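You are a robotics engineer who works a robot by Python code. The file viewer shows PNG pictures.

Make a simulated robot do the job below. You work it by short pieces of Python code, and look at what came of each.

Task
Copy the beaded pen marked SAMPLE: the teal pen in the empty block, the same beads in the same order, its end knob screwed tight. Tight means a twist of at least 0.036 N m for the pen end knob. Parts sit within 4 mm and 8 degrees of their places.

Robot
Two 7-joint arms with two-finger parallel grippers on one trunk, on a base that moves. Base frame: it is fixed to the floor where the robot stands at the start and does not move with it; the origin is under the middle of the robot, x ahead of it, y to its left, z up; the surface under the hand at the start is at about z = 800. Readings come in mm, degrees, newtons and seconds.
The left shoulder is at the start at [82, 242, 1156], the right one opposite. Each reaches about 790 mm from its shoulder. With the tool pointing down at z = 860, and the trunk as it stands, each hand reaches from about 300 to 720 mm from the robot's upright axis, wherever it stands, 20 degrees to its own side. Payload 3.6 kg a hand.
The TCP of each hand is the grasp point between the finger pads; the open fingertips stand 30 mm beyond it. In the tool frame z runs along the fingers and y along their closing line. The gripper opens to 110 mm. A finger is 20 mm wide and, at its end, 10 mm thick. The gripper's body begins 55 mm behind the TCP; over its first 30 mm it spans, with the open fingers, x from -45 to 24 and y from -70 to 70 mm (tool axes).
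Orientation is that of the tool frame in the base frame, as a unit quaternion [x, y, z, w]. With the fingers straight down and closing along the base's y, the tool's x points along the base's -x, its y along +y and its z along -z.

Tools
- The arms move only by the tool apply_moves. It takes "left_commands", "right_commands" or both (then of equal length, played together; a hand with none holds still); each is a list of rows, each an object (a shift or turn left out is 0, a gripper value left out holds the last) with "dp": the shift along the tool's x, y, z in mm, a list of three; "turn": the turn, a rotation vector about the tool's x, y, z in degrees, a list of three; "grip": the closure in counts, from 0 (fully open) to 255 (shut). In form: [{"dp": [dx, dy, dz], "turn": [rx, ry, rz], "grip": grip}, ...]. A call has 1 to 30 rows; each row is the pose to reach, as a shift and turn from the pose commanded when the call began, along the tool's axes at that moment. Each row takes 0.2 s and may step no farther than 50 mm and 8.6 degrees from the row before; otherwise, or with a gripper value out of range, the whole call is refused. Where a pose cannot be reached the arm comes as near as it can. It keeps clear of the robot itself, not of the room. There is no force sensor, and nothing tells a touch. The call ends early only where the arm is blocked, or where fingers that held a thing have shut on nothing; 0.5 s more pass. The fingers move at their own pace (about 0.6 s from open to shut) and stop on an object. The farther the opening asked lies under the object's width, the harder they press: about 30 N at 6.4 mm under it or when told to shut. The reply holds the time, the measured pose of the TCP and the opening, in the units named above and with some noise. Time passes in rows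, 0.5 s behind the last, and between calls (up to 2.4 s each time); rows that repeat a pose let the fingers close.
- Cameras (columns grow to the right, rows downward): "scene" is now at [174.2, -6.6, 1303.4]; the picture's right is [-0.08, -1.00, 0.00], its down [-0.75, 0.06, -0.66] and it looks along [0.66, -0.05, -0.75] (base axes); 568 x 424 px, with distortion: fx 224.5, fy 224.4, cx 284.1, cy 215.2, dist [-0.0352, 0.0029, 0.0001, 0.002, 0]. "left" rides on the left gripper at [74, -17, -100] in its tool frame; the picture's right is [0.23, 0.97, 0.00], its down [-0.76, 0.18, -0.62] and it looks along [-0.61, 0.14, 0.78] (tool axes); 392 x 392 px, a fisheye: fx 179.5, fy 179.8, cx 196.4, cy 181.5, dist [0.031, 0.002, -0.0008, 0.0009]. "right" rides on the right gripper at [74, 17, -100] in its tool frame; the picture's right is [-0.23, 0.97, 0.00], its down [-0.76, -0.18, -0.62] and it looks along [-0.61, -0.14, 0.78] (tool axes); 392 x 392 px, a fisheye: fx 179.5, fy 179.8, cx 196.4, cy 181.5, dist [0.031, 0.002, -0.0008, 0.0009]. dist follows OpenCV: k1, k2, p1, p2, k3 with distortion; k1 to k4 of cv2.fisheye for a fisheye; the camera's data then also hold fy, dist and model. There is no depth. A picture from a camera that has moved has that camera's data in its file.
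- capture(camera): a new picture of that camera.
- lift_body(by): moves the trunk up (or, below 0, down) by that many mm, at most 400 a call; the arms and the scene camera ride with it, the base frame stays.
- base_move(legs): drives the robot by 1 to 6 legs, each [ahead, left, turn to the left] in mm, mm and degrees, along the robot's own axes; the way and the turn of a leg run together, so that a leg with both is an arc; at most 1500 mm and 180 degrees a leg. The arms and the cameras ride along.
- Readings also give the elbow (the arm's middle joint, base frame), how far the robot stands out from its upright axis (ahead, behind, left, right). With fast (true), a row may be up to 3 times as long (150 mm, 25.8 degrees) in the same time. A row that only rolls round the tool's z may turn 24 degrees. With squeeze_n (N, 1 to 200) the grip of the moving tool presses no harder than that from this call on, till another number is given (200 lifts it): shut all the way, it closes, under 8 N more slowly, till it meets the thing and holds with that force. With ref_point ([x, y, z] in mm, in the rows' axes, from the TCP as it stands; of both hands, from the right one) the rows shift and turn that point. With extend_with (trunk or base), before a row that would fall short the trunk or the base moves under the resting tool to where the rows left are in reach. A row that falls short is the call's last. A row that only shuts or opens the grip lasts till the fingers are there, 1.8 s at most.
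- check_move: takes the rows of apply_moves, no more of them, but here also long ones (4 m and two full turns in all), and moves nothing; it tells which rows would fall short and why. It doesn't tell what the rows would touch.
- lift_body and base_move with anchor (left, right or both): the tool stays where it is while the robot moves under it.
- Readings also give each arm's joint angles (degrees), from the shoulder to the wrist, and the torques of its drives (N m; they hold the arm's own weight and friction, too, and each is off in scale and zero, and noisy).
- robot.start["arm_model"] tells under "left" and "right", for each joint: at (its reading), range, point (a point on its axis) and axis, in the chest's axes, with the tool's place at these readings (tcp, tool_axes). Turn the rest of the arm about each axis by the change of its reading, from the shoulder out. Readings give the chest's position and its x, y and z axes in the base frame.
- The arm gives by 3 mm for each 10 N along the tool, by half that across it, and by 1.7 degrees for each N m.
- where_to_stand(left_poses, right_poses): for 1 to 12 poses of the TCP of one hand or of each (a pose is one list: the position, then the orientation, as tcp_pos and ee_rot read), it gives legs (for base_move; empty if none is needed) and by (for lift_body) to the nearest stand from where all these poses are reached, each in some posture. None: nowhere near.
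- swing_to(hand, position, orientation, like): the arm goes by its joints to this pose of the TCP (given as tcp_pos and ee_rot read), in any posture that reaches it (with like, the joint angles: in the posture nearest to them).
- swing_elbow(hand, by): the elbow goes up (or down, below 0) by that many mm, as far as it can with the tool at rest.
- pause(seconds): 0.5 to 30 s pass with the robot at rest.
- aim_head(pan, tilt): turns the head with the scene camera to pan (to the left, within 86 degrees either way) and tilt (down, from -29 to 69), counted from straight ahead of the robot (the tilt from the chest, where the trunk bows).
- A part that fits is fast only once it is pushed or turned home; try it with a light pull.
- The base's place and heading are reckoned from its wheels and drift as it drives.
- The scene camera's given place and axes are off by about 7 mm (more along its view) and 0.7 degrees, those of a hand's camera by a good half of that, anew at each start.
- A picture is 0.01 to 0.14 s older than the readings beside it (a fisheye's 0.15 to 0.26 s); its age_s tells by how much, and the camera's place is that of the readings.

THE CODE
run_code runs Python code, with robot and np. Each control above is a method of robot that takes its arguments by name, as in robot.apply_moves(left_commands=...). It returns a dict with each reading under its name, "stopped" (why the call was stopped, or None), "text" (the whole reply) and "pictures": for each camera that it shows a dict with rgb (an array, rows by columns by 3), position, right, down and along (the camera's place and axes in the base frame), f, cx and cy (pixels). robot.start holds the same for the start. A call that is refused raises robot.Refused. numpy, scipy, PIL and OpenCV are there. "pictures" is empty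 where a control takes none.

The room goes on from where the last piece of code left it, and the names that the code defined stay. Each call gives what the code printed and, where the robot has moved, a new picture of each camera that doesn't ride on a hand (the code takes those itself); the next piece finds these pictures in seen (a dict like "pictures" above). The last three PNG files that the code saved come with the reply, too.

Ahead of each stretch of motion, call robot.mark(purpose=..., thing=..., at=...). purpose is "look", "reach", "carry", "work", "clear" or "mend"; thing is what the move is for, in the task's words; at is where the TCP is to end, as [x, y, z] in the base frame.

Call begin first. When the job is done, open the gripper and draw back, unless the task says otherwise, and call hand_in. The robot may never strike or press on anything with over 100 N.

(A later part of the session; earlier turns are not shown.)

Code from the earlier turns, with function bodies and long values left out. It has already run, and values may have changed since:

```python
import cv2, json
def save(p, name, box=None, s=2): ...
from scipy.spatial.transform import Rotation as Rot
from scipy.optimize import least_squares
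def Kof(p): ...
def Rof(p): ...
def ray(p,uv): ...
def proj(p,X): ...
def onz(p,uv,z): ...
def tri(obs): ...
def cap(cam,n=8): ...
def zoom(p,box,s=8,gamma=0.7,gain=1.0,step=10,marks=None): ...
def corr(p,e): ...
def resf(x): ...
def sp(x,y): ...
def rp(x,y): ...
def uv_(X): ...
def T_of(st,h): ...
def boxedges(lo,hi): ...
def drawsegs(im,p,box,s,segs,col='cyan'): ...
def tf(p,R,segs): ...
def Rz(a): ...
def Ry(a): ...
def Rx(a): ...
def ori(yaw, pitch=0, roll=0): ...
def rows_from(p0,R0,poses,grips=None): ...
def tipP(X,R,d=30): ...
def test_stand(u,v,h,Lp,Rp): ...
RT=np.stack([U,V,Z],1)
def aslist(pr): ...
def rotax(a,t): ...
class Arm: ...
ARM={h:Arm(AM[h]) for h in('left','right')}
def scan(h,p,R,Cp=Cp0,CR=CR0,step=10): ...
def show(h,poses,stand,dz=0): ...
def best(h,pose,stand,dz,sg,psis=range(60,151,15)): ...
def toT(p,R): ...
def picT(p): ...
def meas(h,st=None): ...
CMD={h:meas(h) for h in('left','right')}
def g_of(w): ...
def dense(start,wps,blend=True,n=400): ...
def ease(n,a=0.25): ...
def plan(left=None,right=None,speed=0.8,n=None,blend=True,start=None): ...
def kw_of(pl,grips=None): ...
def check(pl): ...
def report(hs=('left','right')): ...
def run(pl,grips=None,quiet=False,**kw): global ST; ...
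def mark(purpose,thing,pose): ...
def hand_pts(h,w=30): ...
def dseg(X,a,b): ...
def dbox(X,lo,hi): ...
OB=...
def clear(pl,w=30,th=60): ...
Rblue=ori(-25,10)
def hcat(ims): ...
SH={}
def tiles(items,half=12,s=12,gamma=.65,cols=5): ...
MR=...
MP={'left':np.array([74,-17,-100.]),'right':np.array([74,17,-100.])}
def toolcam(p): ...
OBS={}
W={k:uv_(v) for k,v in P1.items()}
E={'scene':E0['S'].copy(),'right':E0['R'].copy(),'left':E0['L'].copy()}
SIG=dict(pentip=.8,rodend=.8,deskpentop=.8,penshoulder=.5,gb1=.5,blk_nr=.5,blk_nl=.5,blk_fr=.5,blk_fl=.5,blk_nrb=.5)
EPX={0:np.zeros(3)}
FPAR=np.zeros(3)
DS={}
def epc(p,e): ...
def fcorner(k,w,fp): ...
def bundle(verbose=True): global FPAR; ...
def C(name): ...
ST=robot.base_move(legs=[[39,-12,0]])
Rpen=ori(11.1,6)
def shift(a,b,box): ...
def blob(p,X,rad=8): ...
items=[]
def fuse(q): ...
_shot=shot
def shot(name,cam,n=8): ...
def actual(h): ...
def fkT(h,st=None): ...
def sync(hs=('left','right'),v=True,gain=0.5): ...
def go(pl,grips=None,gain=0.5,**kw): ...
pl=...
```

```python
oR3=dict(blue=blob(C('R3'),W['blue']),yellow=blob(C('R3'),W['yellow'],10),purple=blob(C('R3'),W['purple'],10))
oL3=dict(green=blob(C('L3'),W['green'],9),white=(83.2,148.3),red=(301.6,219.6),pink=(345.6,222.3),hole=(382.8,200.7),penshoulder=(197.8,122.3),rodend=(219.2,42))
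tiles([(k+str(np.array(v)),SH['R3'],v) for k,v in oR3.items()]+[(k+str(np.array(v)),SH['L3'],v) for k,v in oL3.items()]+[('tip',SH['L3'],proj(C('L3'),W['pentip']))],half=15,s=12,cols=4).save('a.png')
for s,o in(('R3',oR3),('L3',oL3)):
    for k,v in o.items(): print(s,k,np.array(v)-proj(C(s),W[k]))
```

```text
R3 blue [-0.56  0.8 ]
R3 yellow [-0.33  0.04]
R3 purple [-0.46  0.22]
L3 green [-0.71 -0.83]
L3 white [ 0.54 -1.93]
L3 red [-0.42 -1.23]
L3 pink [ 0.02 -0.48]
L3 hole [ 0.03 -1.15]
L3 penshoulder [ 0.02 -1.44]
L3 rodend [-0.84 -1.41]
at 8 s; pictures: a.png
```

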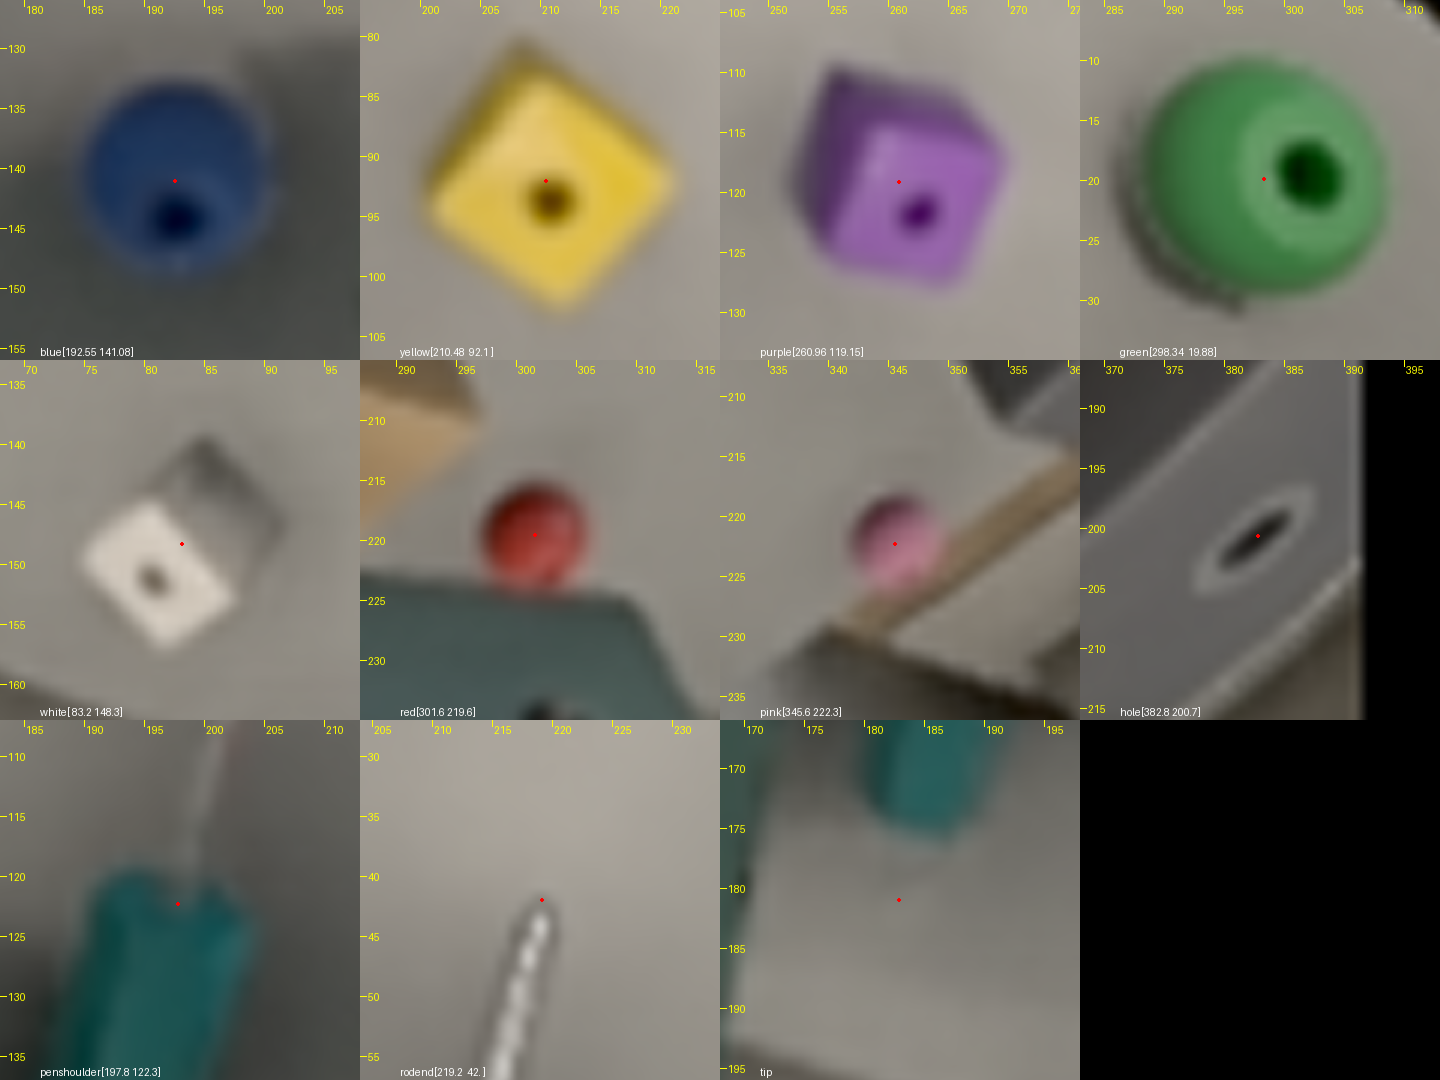

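```python
oR3.update(blue=(192.7,141.0),yellow=(210.6,91.8),purple=(260.7,118.9)); oL3.update(hole=(382.5,201.0),green=(298.3,19.8),penshoulder=(197.7,122.3))
OBS['R3']=oR3; OBS['L3']=oL3
def bundle(verbose=True):
    global FPAR
    from collections import Counter
    cnt=Counter(k for o in OBS.values() for k in o if not k.startswith('f_')); ks=[k for k in cnt if cnt[k]>1]; sn=list(OBS); eps=[e for e in EPX if e]
    def unpack(x):
        Ee=dict(zip(('scene','right','left'),x[:18].reshape(3,6))); fp=x[18:21]; i=21
        ep={0:np.zeros(3)}; ep.update(zip(eps,x[i:i+3*len(eps)].reshape(-1,3))); i+=3*len(eps)
        ds=dict(zip(sn,x[i:i+6*len(sn)].reshape(-1,6))); i+=6*len(sn)
        return Ee,fp,ep,ds,dict(zip(ks,x[i:].reshape(-1,3)))
    cache={}
    def f(x,det=False):
        Ee,fp,ep,ds,Ws=unpack(x); D=[]
        r=[Ee['scene']/[6,6,9,.6,.6,.6],Ee['right']/[4,4,5,.35,.35,.35],Ee['left']/[4,4,5,.35,.35,.35],fp/[.5,.5,.3]]
        r+=[ep[e]/([2,2,.2] if e==1 else [20,20,2]) for e in eps]
        for s in sn:
            p=SH[s]; r.append(ds[s]/[.7,.7,.7,.1,.1,.1])
            kk=[k for k in OBS[s] if k in Ws]; kf=[k for k in OBS[s] if k.startswith('f_')]
            key=np.concatenate([Ee[p['cam']],ds[s],ep[p['ep']],fp]+[Ws[k] for k in kk]).tobytes()
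            if not det and (s,key) in cache: r+=cache[s,key]; continue
            rr=[]; c=corr(p,Ee[p['cam']]); cw=epc(corr(c,ds[s]),ep[p['ep']])
            if kk:
                e=proj(cw,[Ws[k] for k in kk]).reshape(-1,2)-[OBS[s][k] for k in kk]; rr.append((e/np.array([SIG.get(k,.25) for k in kk])[:,None]).ravel()); D+=[(s,k,v) for k,v in zip(kk,e)]
            if kf:
                tp,tR=toolcam(p); e=proj(c,[tp+tR@fcorner(k,p['w'],fp) for k in kf]).reshape(-1,2)-[OBS[s][k] for k in kf]; rr.append(e.ravel()/.35); D+=[(s,k,v) for k,v in zip(kf,e)]
            cache[s,key]=rr; r+=rr
        return D if det else np.concatenate(r)
    x0=np.concatenate([E['scene'],E['right'],E['left'],FPAR]+[EPX[e] for e in eps]+[DS.get(s,np.zeros(6)) for s in sn]+[W[k] for k in ks])
    sol=least_squares(f,x0,loss='soft_l1',f_scale=2,max_nfev=15,x_scale='jac')
    Ee,FPAR,ep,ds,Ws=unpack(sol.x); E.update(Ee); EPX.update(ep); DS.update(ds); W.update(Ws)
    sd=unpack(np.sqrt(np.diag(np.linalg.inv(sol.jac.T@sol.jac))))
    print('cost',sol.cost,'dof',len(sol.fun)-len(x0)); print(E,FPAR,EPX); print('sd',sd[0])
    if verbose:
        for k in ks: print(k,W[k],sd[4][k])
        for s in sn[-6:]: print(s,Rof(SH[s])@DS[s][:3],DS[s][3:])
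    print([d for d in f(sol.x,True) if np.abs(d[2]).max()>0.7])
bundle()
def CD(name):
    p=SH[name]; return epc(corr(corr(p,E[p['cam']]),DS.get(name,np.zeros(6))),EPX[p['ep']])
def fitcube(name,data):
    c=W[name]
    def cs(x):
        yaw,a,hh=x[:3]; return np.array([c+x[3:6]+Rz(yaw)@[sx*a/2,sy*a/2,sz*hh/2] for sx in(1,-1) for sy in(1,-1) for sz in(1,-1)])
    def f(x):
        P=cs(x); r=[x[3:6]/.3]
        for s,top,bot in data:
            for L_,Q in((top,P[0::2]),(bot,P[1::2])):
                q=proj(CD(s),Q)
                for uv in L_: r.append((q-uv)[np.argmin(np.linalg.norm(q-uv,axis=1))]/.4)
        return np.concatenate(r)
    s=min([least_squares(f,[y,14,12,0,0,0]) for y in(-30,0,30)],key=lambda s:s.cost); print(name,s.x,s.cost); return s.x
fitcube('yellow',[('R3',[(209.3,83.2),(221.6,92.2),(211.8,103.2),(200.3,94.6)],[(208.4,80.0)])])
fitcube('white',[('L3',[(80.8,144.4),(87.8,153),(81.5,157.5),(74.5,149.7)],[(85.3,139),(91.8,146.8)]),('L2',[(90.5,83.8),(96.2,90.7),(91,95.5),(85.1,89)],[(94.3,81.2),(99.5,87)])])
fitcube('purple',[('R3',[(258.5,114),(269.9,116.5),(265.8,128.3),(255,126)],[(255.3,109),(251.3,120.5),(265.8,111.7)])])
for s,k,px in(('R3','blue',16.2),('L3','green',19.8)):
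    print(k,np.linalg.norm(W[k]-C(s)['position'])*px/180)
d=W['penshoulder']-W['rodend']; print(d,np.degrees(np.arctan2(d[1],d[0])))
```

```text
cost 38.580076727094145 dof 166
{'scene': array([-0.74, -7.47,  9.46,  0.07,  0.74,  0.35]), 'right': array([ 5.22, -1.18, -5.83,  0.12, -0.36, -0.22]), 'left': array([ 1.25,  2.26, -1.73,  0.05, -0.3 , -0.03])} [-0.6   0.91  0.02] {0: array([0., 0., 0.]), 1: array([-0.81, -0.06,  0.06])}
sd {'scene': array([1.95, 2.56, 1.16, 0.24, 0.18, 0.13]), 'right': array([0.43, 0.49, 0.74, 0.15, 0.14, 0.1 ]), 'left': array([0.4 , 0.53, 0.75, 0.17, 0.13, 0.09])}
purple [663.34 -26.14 806.4 ] [1.2  0.77 1.33]
yellow [613.13 -49.76 807.33] [1.15 0.78 1.66]
blue [643.5  -92.89 807.07] [1.5  1.1  2.06]
green [474.52 248.13 805.41] [0.83 0.63 1.17]
knob [476.35 113.45 806.97] [1.1  0.69 1.79]
pink [638.38 570.99 805.44] [1.65 2.21 1.86]
red [669.43 446.85 805.07] [1.45 1.2  1.49]
hole [547.96 524.34 834.88] [1.18 1.16 1.32]
shole [508.05 -60.11 836.24] [0.89 0.76 1.47]
pentip [667.58 233.86 804.38] [2.5  1.15 3.26]
penshoulder [594.17 219.28 805.24] [1.17 0.71 1.75]
rodend [524.06 205.09 806.16] [0.95 0.74 2.76]
deskpentop [570.   144.12 966.06] [1.44 1.09 1.27]
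gb1 [535.69 134.3  817.21] [2.15 1.   2.95]
blk_nr [511.57 479.49 832.07] [2.16 2.14 2.96]
blk_nl [502.72 560.26 832.08] [2.36 2.83 3.29]
blk_fr [592.6  488.4  833.19] [2.77 2.38 3.15]
blk_fl [583.04 567.44 833.74] [3.1  3.09 3.53]
blk_nrb [511.51 478.25 801.85] [2.25 2.23 3.25]
white [668.37 112.67 807.33] [1.18 0.74 1.21]
L1 [ 0.13  0.25 -0.59] [-0.    0.02  0.  ]
R2 [-0.09  0.07 -0.04] [ 0.01  0.01 -0.02]
L2 [-0.89 -0.18  1.12] [-0.02  0.07  0.01]
S2 [ 0.16 -0.01 -0.07] [-0.    0.    0.02]
R3 [-0.14 -0.11 -0.27] [ 0.02 -0.01  0.01]
L3 [0.68 0.16 0.67] [-0.03 -0.06 -0.04]
[('S0', 'rodend', array([-0.49,  0.82])), ('R1', 'f_mm', array([0.08, 1.14]))]
yellow [15.6  12.5   8.73 -0.29 -0.   -0.1 ] 1.6385765380300228
white [-39.21  12.5   11.06  -0.08   0.2   -0.22] 5.927638926349183
purple [-45.11  12.22  10.77  -0.34   0.02  -0.23] 6.548483104562927
blue 16.135746059252277
green 18.334826076255695
[70.11 14.19 -0.91] 11.44478778454335
at 8 s; pictures: none, as the robot has not moved
```

```python
def camtool(h):
    # true camera pose in the tool frame
    e=E[h]; return MP[h]+MR[h]@e[:3], MR[h]@Rot.from_rotvec(np.radians(e[3:])).as_matrix()
def tooltrue(name):
    c=CD(name); cp,cR=camtool(c['cam']); R=Rof(c)@cR.T; return c['position']-R@cp,R
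def rel(name,X):
    p,R=tooltrue(name); pc,Rc_=SH[name]['cmd']; return pc+Rc_@R.T@(np.array(X,float)-p)
def CT(name):
    # camera of a hand picture, in that hand's tool frame
    q=dict(SH[name]); cp,cR=camtool(q['cam']); q['position']=cp; q['right'],q['down'],q['along']=cR.T; return q
pd=np.array([np.cos(np.radians(11.35)),np.sin(np.radians(11.35)),0])
G=W['penshoulder']+17.5*pd; G[2]=801.5
Rpen=ori(11.3,6); tgt=tipP(rel('L3',G),Rpen); print(G,rel('L3',G))
pl=plan(left=[tgt],n=4); pl['left']+=[tgt]*2
mark('reach','teal pen',tgt)
go(pl,{'left':[g_of(28),g_of(24),g_of(22),g_of(22),g_of(22),255]},gain=0)
shot('L4','left')
zoom(SH['L4'],(140,10,260,210),5.5).save('a.png')
```

```text
[611.33 222.73 801.5 ] [611.45 222.74 800.11]
left tip [611.28 222.83 801.15] err [-0.16  0.08  1.04] [-0.05  0.16 -0.  ] fk tip [611.25 223.01 801.42] w 11.3 
   q [84.5, -4.3, -88.7, 43.2, 100.6, -90.5, 65.4] tq [16.68, -1.75, 4.28, 1.31, 0.12, 0.12, 0.07]
t 9.5 stopped None chest [102.0, -11.9, 1159.0]
at 10 s; pictures: scene, a.png
```

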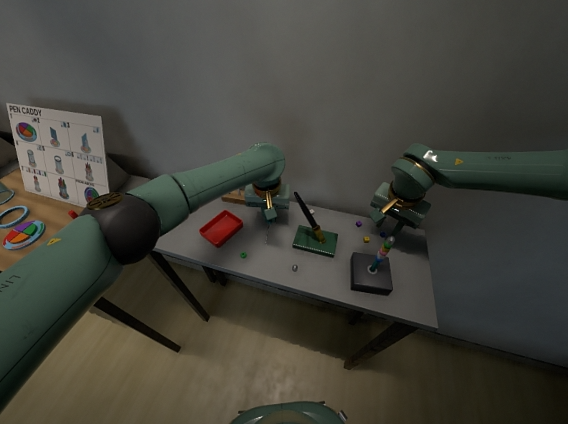

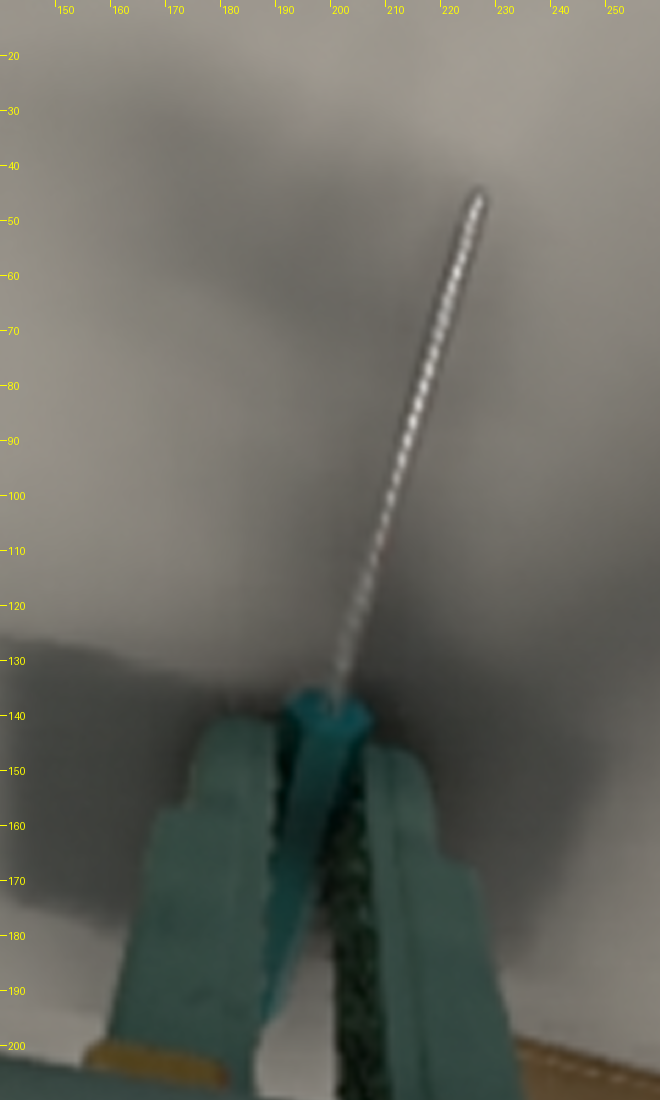

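```python
G=W['blue']+Rz(-25)@[2.5,0,0]; G[2]=803.2
tgt=tipP(rel('R3',G),Rblue); print(G,rel('R3',G))
pl=plan(right=[tgt],n=4); pl['right']+=[tgt]*2; clear(pl,28)
mark('reach','blue bead',tgt)
go(pl,{'right':[g_of(28),g_of(25),g_of(25),g_of(25),g_of(25),255]},gain=0,squeeze_n=10)
shot('R4','right'); shot('L5','left')
print(ST['left_grip_width'])
hcat([zoom(SH['R4'],(160,130,220,190),12,gamma=.5,step=5),zoom(SH['L5'],(170,110,230,170),12,gamma=.5,step=5)]).save('a.png')
```

```text
[645.77 -93.94 803.2 ] [646.68 -93.52 803.42]
right 6 clear {'wall': (7.4, 3), 'sample': (28.1, 0), 'sblock': (56.7, 5)}
right tip [646.34 -92.96 803.11] err [-0.35  0.57 -0.31] [-0.16  0.17  0.11] fk tip [646.14 -94.32 803.62] w 14.9 
   q [99.5, 49.5, -114.5, 96.9, -126.8, 79.0, -103.1] tq [14.76, -0.48, 7.5, 0.62, -0.12, 0.06, 0.03]
t 11.8 stopped None chest [102.1, -12.0, 1159.0]
11.3
at 12 s; pictures: scene, a.png
```

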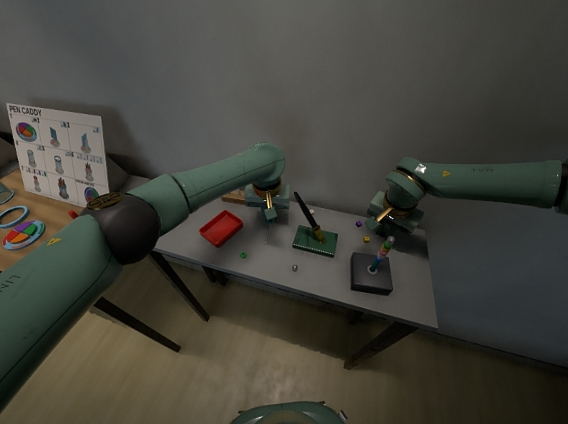

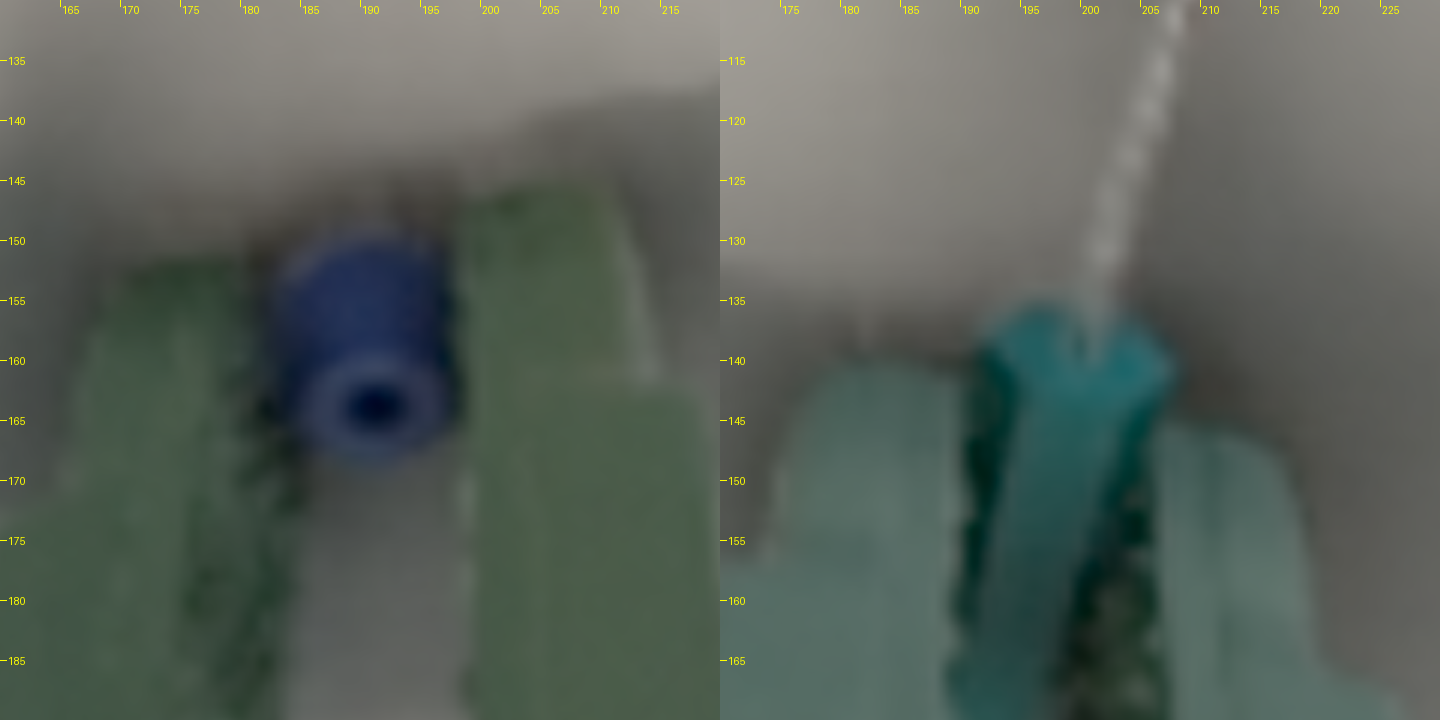

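```python
def ony(c,uv,y=0):
    d=ray(c,uv); o=c['position']; return o+d*(y-o[1])/d[1]
def toolz(name,uv,z):
    # point of a hand picture on the world height z, in the tool frame
    p,R=toolcam(SH[name]); return R.T@(onz(corr(SH[name],E[SH[name]['cam']]),uv,z)-p)
pen_sh=toolz('L5',(200.4,141.0),805.0); pen_top=toolz('L5',(227.4,43.6),805.0)
print(pen_sh,pen_top,np.linalg.norm(pen_top-pen_sh))
print('bead',toolz('R4',(191.2,163.9),812.3),toolz('R4',(190.8,159.0),806.3))
Rins=ori(-30,84)
def penP(X,R): return (np.array(X,float)-R@[0,0,26.],R)
pl=plan(left=[tipP((606,236,860),ori(11,8)),penP((490,172,930),Rins)],right=[tipP((640,-88,960),Rblue),tipP((575,10,1010),ori(-15,10))])
clear(pl,15); check(pl)
pl2=plan(left=[tipP((606,236,860),ori(11,8)),penP((490,172,930),Rins),penP((520,145,925),Rins),penP((520,145,862),Rins)],right=[tipP((640,-88,960),Rblue),tipP((575,10,1010),ori(-15,10)),tipP((520,145,1010),ori(-15,10)),tipP((520,145,890),ori(-15,10))])
check(pl2)
show('left',{'a':penP((518,550,930),Rins),'b':penP((548,524,862),Rins)},(70,385,21))
```

```text
[14.74  0.84 24.63] [87.94 -0.11 17.14] 73.58721553604781
bead [-0.07 -0.42 20.69] [ 1.16 -0.65 26.56]
left 18 clear {'wall': (48.5, 0), 'deskpen': (19.3, 2), 'rack': (43.3, 0), 'tray': (27.7, 0)}
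right 18 clear {'wall': (7.6, 0), 'sample': (29.6, 1), 'sblock': (59.9, 0)}
every row is in reach
every row is in reach
l a          +1 [-20, -10, 0, 10, 20, 30, 70, 80, 90, 100, 110, 120, 130] best 80 21 [ 59  44 -86 123 136  33 -99]
l a          -1 [-20, -10, 0, 10, 20, 30, 40, 50, 60, 70, 80, 90, 100, 110, 120, 130] best 0 21 [  5  -1 -15 123  65 -58 -29]
l b          +1 [-20, -10, 0, 10, 20, 30, 60, 70, 80, 90, 100, 110, 120, 130] best 70 37 [ 47  33 -80 107 126  24 -93]
l b          -1 [-20, -10, 0, 10, 20, 30, 40, 50, 60, 70, 80, 90, 100, 110, 120, 130] best 30 37 [ 18  18 -41 107  48 -21 -18]
at 12 s; pictures: scene
```

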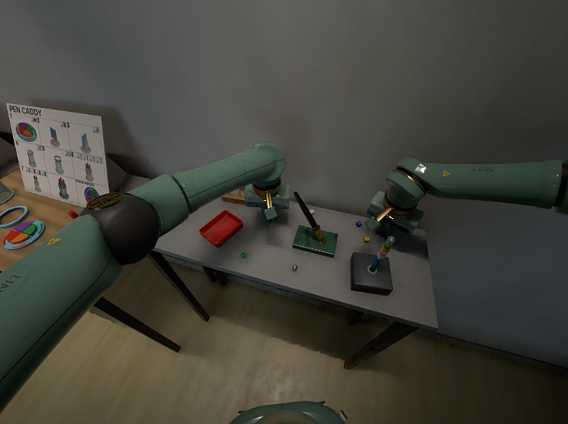

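```python
Rins=ori(-37,84)
pl=plan(left=[tipP((607,236,860),ori(11,7)),penP((488,178,930),Rins)],right=[tipP((640,-88,965),Rblue),tipP((575,10,1010),ori(-22,10))],speed=0.65)
clear(pl,15); check(pl)
mark('carry','teal pen (and blue bead) to the empty block',penP((548,524,862),Rins))
go(pl)
shot('R5','right'); shot('L6','left')
hcat([zoom(SH['R5'],(160,130,220,190),12,gamma=.5,step=5),zoom(SH['L6'],(170,110,230,170),12,gamma=.5,step=5)]).save('a.png')
zoom(SH['L6'],(0,0,392,240),3.6,step=20).save('b.png'); zoom(SH['R5'],(0,0,392,240),3.6,step=20).save('c.png')
print(ST['text'])
```

```text
left 23 clear {'wall': (47.9, 0), 'deskpen': (18.9, 2), 'rack': (40.9, 0), 'tray': (28.0, 2)}
right 23 clear {'wall': (7.6, 0), 'sample': (29.6, 2), 'sblock': (59.7, 0)}
every row is in reach
left tip [491.36 175.7  930.58] err [0.19 0.09 1.  ] [0.05 0.37 0.16] fk tip [490.34 174.62 930.82] w 11.3 
   q [47.6, 44.0, -69.4, 119.3, 0.9, -13.7, 56.5] tq [9.63, 2.8, 5.95, 5.22, 0.1, 0.37, 0.08]
right tip [ 575.26   10.62 1009.6 ] err [ 0.26  0.62 -0.4 ] [ 0.12  0.16 -0.36] fk tip [ 574.05    8.89 1009.99] w 14.8 
   q [122.9, 38.8, -105.8, 107.7, -116.2, 105.5, -103.0] tq [14.14, -0.85, 7.92, -1.41, -0.14, -0.08, 0.09]
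t 16.9 stopped None chest [102.1, -12.5, 1158.7]
t: 16.9
left_tcp_pos: [506.4, 6.9, 933.5]
left_ee_rot: [0.363, 0.651, -0.327, 0.581]
left_grip_width: 11.3
left_joint angles: [47.6, 44.0, -69.4, 119.3, 0.9, -13.7, 56.5]
left_joint torques: [9.63, 2.8, 5.95, 5.22, 0.1, 0.37, 0.08]
left_elbow: [279.6, 429.9, 969.5]
right_tcp_pos: [534.1, -199.5, 1039.6]
right_ee_rot: [0.374, 0.924, -0.032, 0.08]
right_grip_width: 14.8
right_joint angles: [122.9, 38.8, -105.8, 107.7, -116.2, 105.5, -103.0]
right_joint torques: [14.14, -0.85, 7.92, -1.41, -0.14, -0.08, 0.09]
right_elbow: [367.0, -428.3, 1248.0]
left joints allow a turn about the tool's z of: [340.0, -200.0]
right joints allow a turn about the tool's z of: [300.0, -70.0]
trunk travel left (down, up): [-273.0, 491.0]
robot x, y, heading: [41.7, -9.8, 0.2]
stands out: [543.0, 298.0, 509.0, 484.0]
chest position: [102.1, -12.5, 1158.7]
chest axes: [[0.9846, 0.0012, -0.1747], [-0.0012, 1.0, 0.0001], [0.1747, 0.0002, 0.9846]]
head pan, tilt: [-4.6, 48.9]
at 17 s; pictures: scene, a.png, b.png, c.png
```

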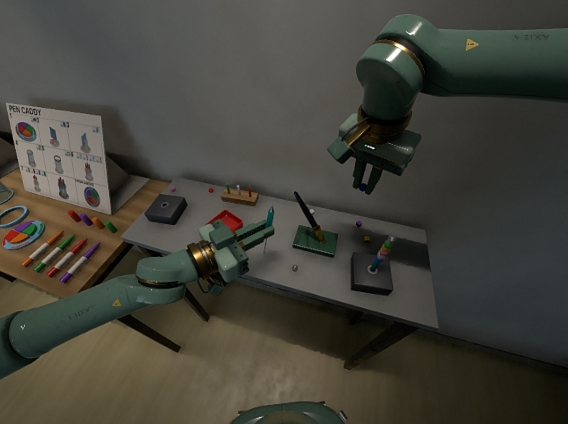

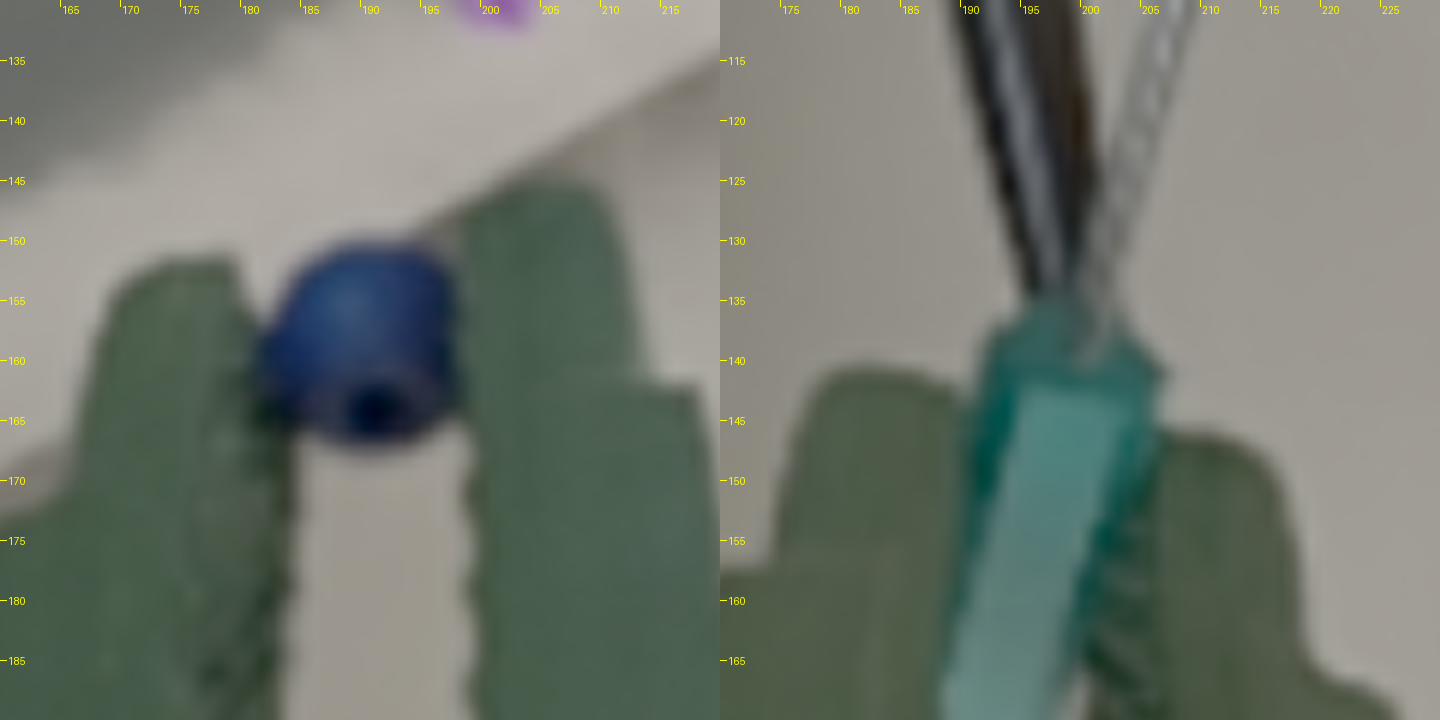

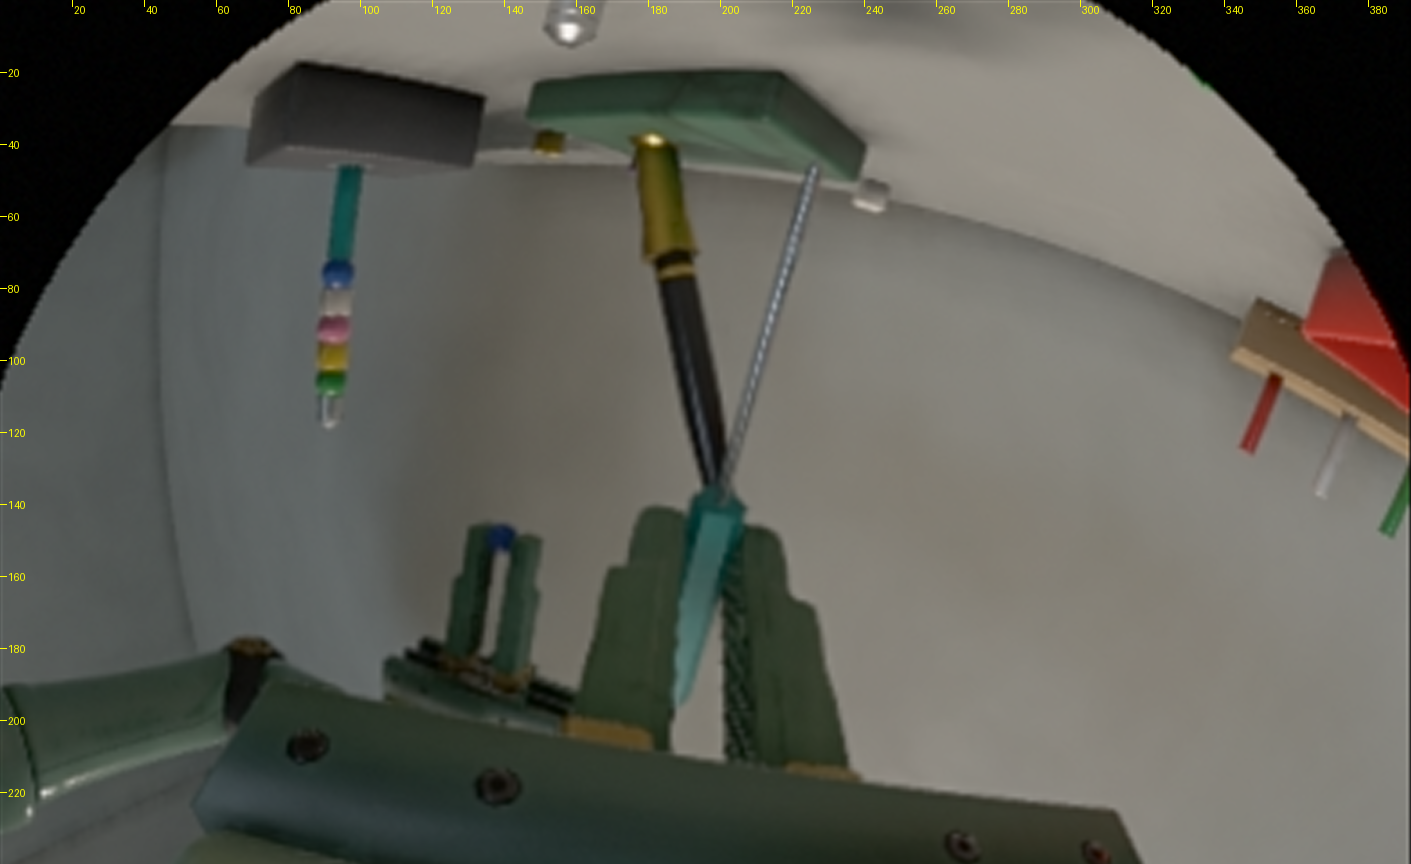

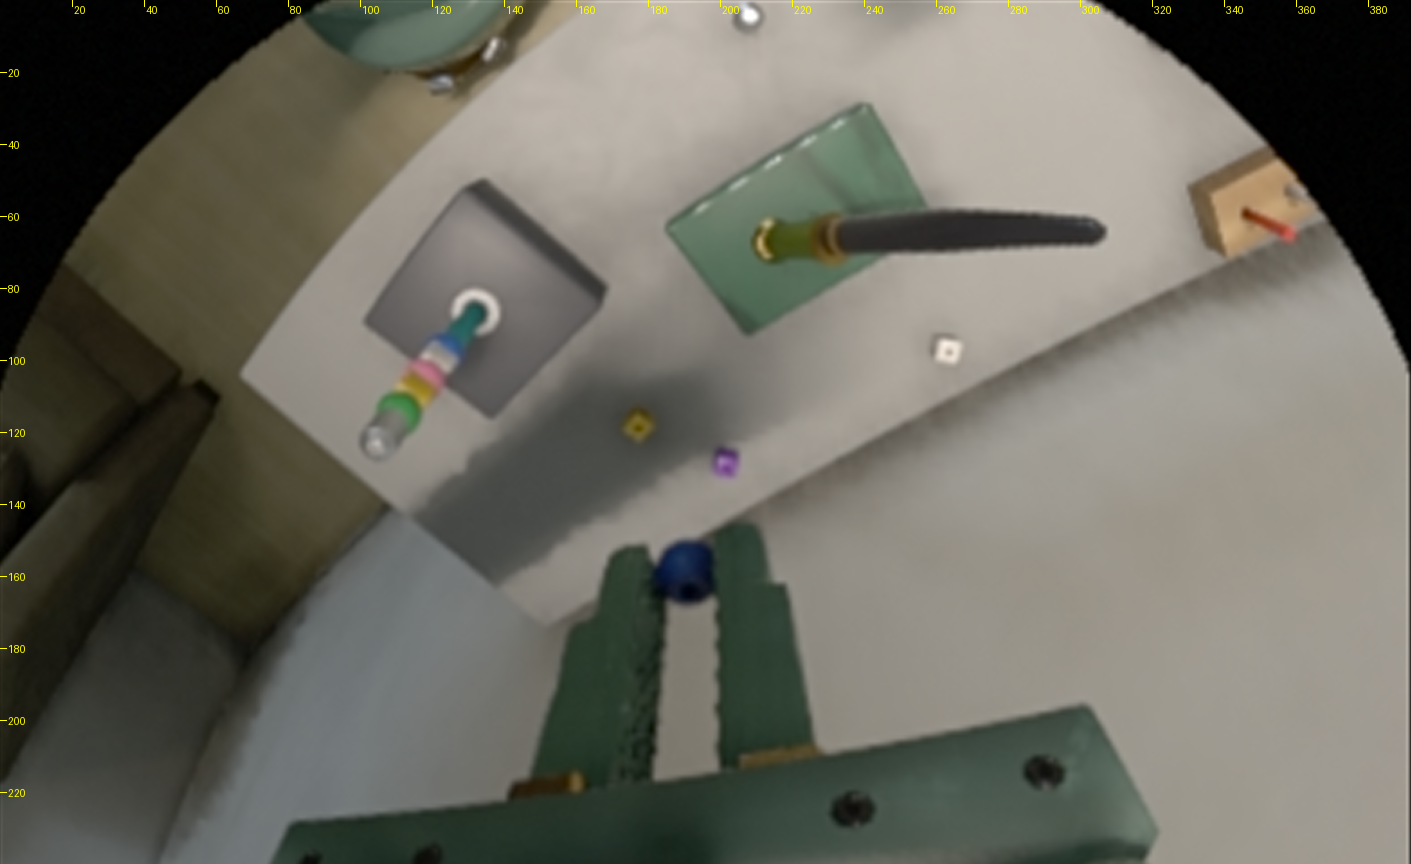

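```python
shot('S4','scene')
p0,R0_=CMD['left']
pl={'left':[(p0,R0_@Rz(179.9*e)) for e in ease(10)]}
print(np.diff(np.r_[0,179.9*ease(10)])); clear(pl,12); check(pl)
go(pl)
shot('L7','left'); shot('S5','scene')
zoom(SH['L6'],(65,10,135,125),9,step=5).save('a.png'); zoom(SH['L6'],(130,0,260,70),10,step=5).save('b.png')
hcat([zoom(SH['S4'],(235,190,305,265),10,step=5),zoom(SH['S5'],(235,180,305,255),10,step=5)]).save('c.png')
```

```text
[ 7.14 16.06 22.13 22.31 22.31 22.31 22.31 22.13 16.06  7.14]
left 10 clear {}
every row is in reach
left tip [491.61 174.93 929.96] err [ 0.34 -0.72 -0.12] [-0.1   0.15  0.2 ] fk tip [491.   175.43 930.34] w 11.3 
   q [86.1, 42.5, -115.6, 118.9, -50.0, -36.0, -42.1] tq [12.09, 1.02, 6.12, 3.14, -0.15, -0.79, 0.01]
t 19.6 stopped None chest [101.8, -11.5, 1159.1]
at 20 s; pictures: scene, a.png, b.png, c.png
```

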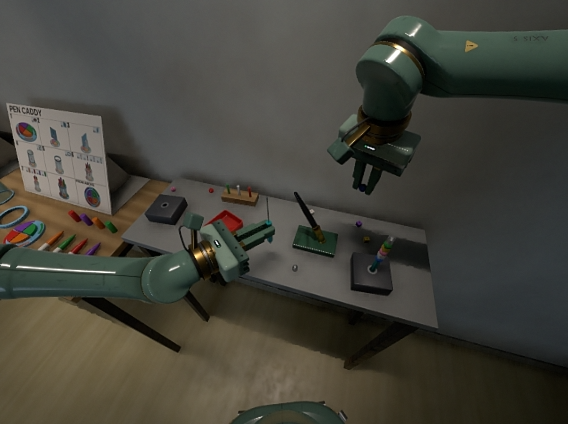

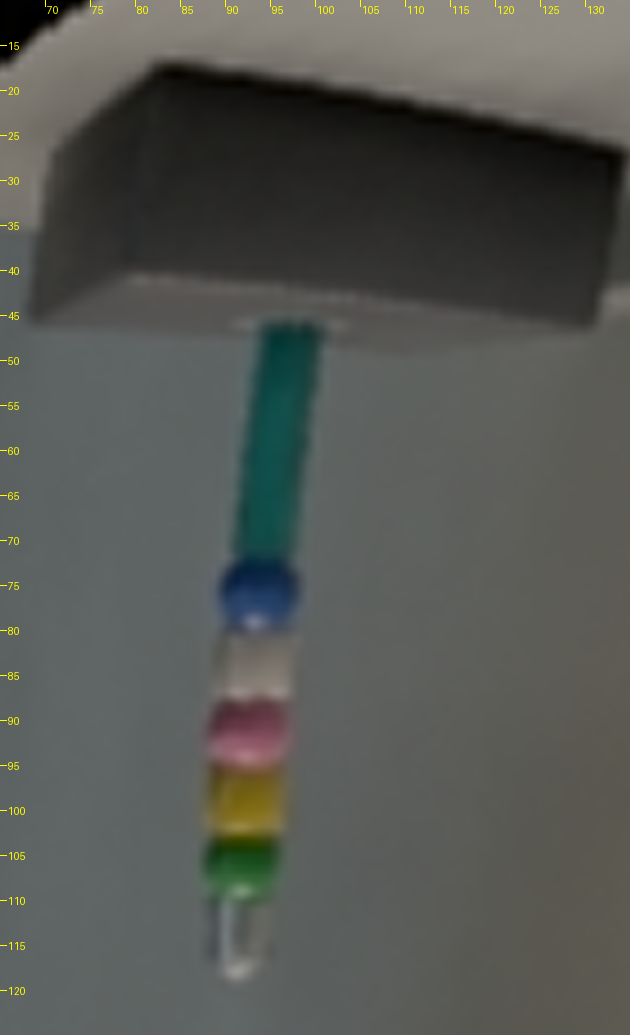

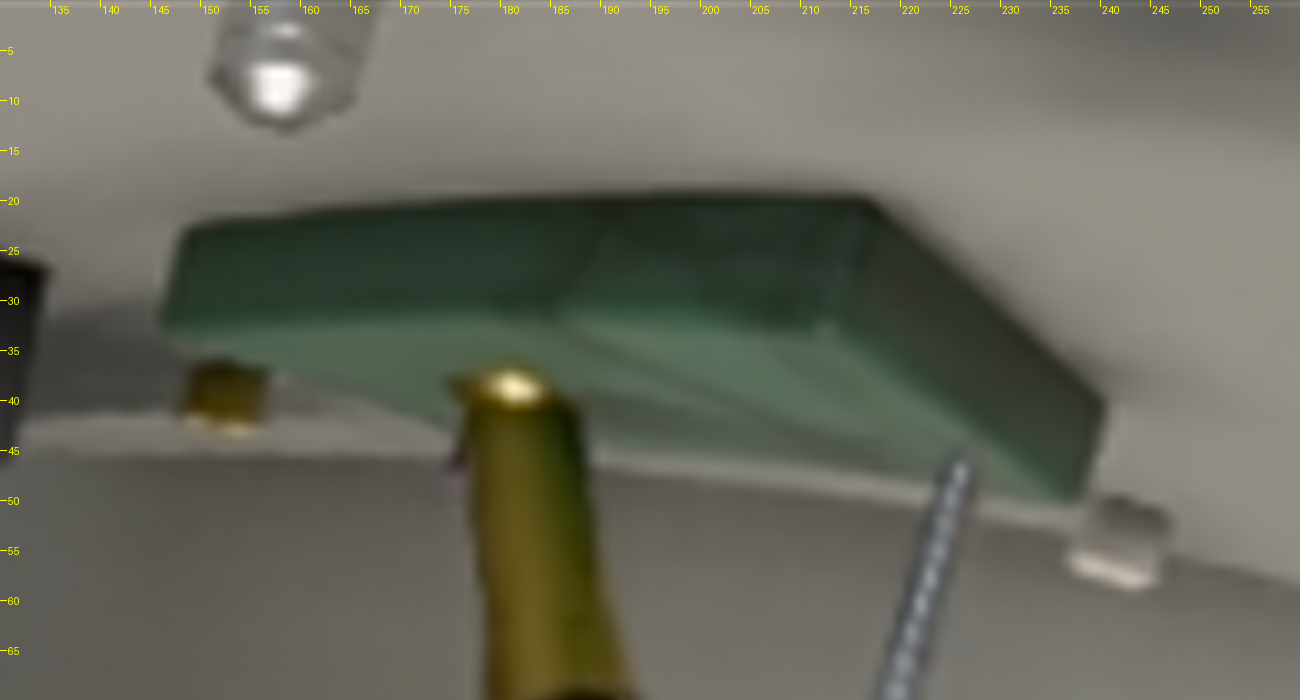

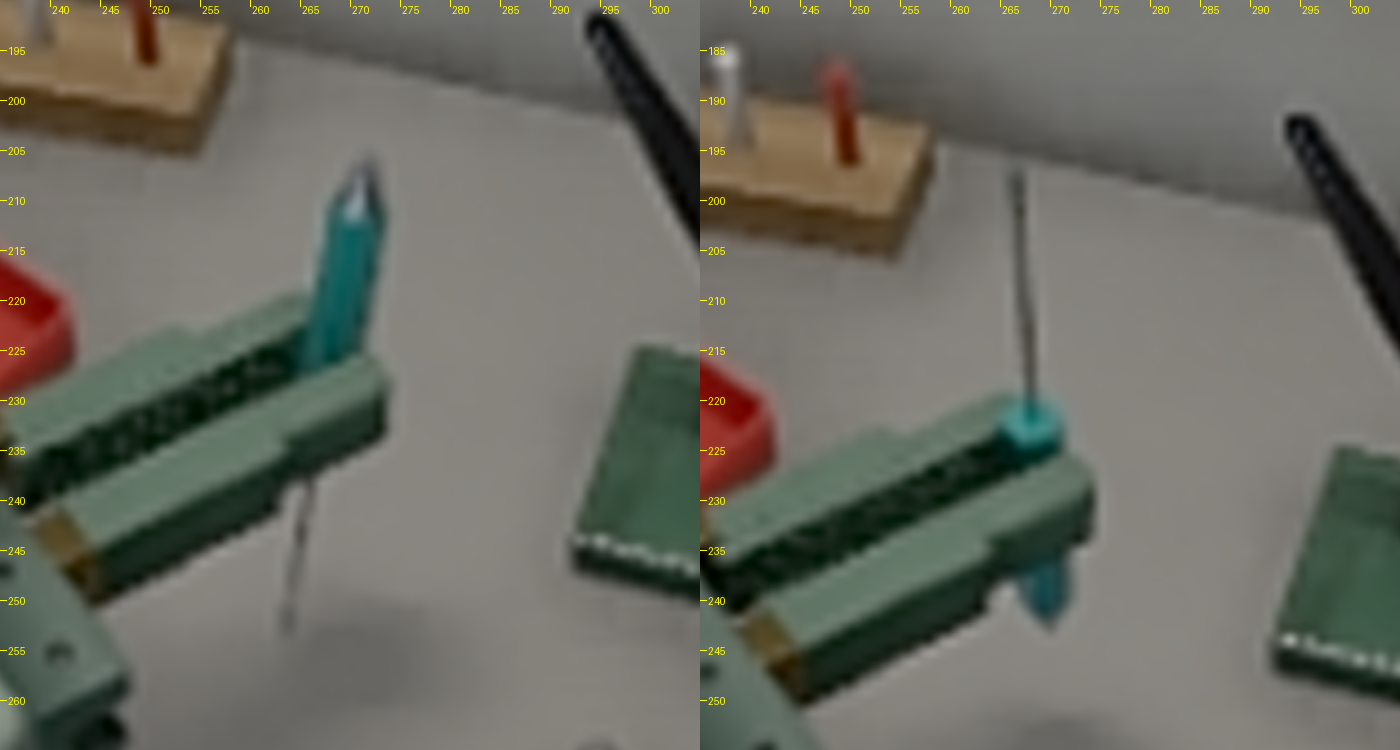

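```python
OBS['L6']=dict(shole=(97.3,45.8),white=(242.0,54.2))
OBS['R5']=dict(yellow=blob(C('R5'),W['yellow'],9),purple=blob(C('R5'),W['purple'],9),white=(263.2,97.2),shole=(132.1,86.6),knob=(208,4.7),deskpentop=(304.3,64.3))
bundle(False)
def onaxis(c,uv,xy):
    d=ray(c,uv); o=c['position']; t=(np.array(xy[:2])-o[:2])@d[:2]/(d[:2]@d[:2]); return o+t*d
for nm,uv in dict(hole=(97.3,45.8),shoulder=(94.3,72.2),b=(93.5,80.3),w=(92.9,87.8),p=(92.4,95.3),y=(92,102.7),g=(91.6,109.8),top=(91.2,119)).items(): print(nm,onaxis(CD('L6'),uv,W['shole']))
print('knob top',onaxis(CD('L6'),(158,9.5),W['knob']),W['knob'],W['white'],W['hole'],W['deskpentop'])
print(RT.T@ST['left_elbow'],RT.T@ST['right_elbow'],ST['stands out'])
b=ST['robot x, y, heading']; cur=np.array([b[0],b[1],0]); want=RT@[72,383,0]; d=Rz(b[2]).T@(want-cur); print(d)
ST=robot.base_move(legs=[[float(d[0]),float(d[1]),-1.5]]); print(ST['robot x, y, heading'],ST['stopped'],RT.T@np.r_[ST['robot x, y, heading'][:2],0])
EP=2; EPX[2]=np.zeros(3)
sync(gain=1)
shot('R8','right'); shot('L8','left'); shot('S8','scene')
zoom(SH['R8'],(0,0,392,240),3.6,step=20).save('a.png'); zoom(SH['L8'],(0,0,392,280),3.6,step=20).save('b.png'); zoom(SH['S8'],(180,130,500,330),4.5,step=20).save('c.png')
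```

```text
cost 42.978265580451804 dof 182
{'scene': array([-0.72, -7.82,  9.36,  0.05,  0.74,  0.38]), 'right': array([ 5.25, -1.05, -5.89,  0.16, -0.37, -0.26]), 'left': array([ 1.3 ,  2.26, -1.88,  0.03, -0.31, -0.01])} [-0.6   0.94  0.  ] {0: array([0., 0., 0.]), 1: array([-1.03,  0.02,  0.1 ])}
sd {'scene': array([1.87, 2.35, 1.14, 0.22, 0.17, 0.12]), 'right': array([0.4 , 0.44, 0.63, 0.14, 0.13, 0.1 ]), 'left': array([0.38, 0.43, 0.6 , 0.15, 0.13, 0.09])}
[('S0', 'rodend', array([-0.5 ,  0.84])), ('R1', 'f_mm', array([0.07, 1.14]))]
hole [507.77 -60.04 836.84]
shoulder [508.27 -59.81 881.54]
b [508.2  -59.85 895.37]
w [508.17 -59.86 908.3 ]
p [508.14 -59.87 921.38]
y [508.09 -59.9  934.46]
g [507.86 -60.   947.22]
top [507.51 -60.16 964.13]
knob top [477.07 114.04 814.87] [476.48 113.56 806.93] [668.25 112.65 807.57] [547.86 524.18 835.16] [570.03 143.76 965.96]
[ 180.74  525.92 1083.6 ] [ 497.5  -261.89 1248.7 ] [543.0, 298.0, 505.0, 484.0]
[167.92 338.5    0.  ]
[216.6, 322.2, -1.5] None [ 82.2  379.44   0.  ]
left tip [531.39 539.09 930.07] err [ 39.95 363.8    0.05] [-0.1   0.02 -1.37] fk tip [529.79 539.95 930.22] w 11.3 
   q [86.0, 42.6, -115.6, 118.8, -50.3, -35.9, -41.9] tq [11.71, 0.55, 6.04, 2.68, -0.16, -0.77, -0.01]
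right tip [ 609.97  370.91 1009.22] err [ 34.83 360.6   -0.57] [ 0.04  0.03 -1.66] fk tip [ 607.68  370.99 1009.52] w 14.8 
   q [122.7, 38.8, -105.9, 107.8, -116.3, 105.4, -102.8] tq [13.68, -0.96, 7.8, -1.07, -0.11, -0.13, 0.14]
at 22 s; pictures: scene, a.png, b.png, c.png
```

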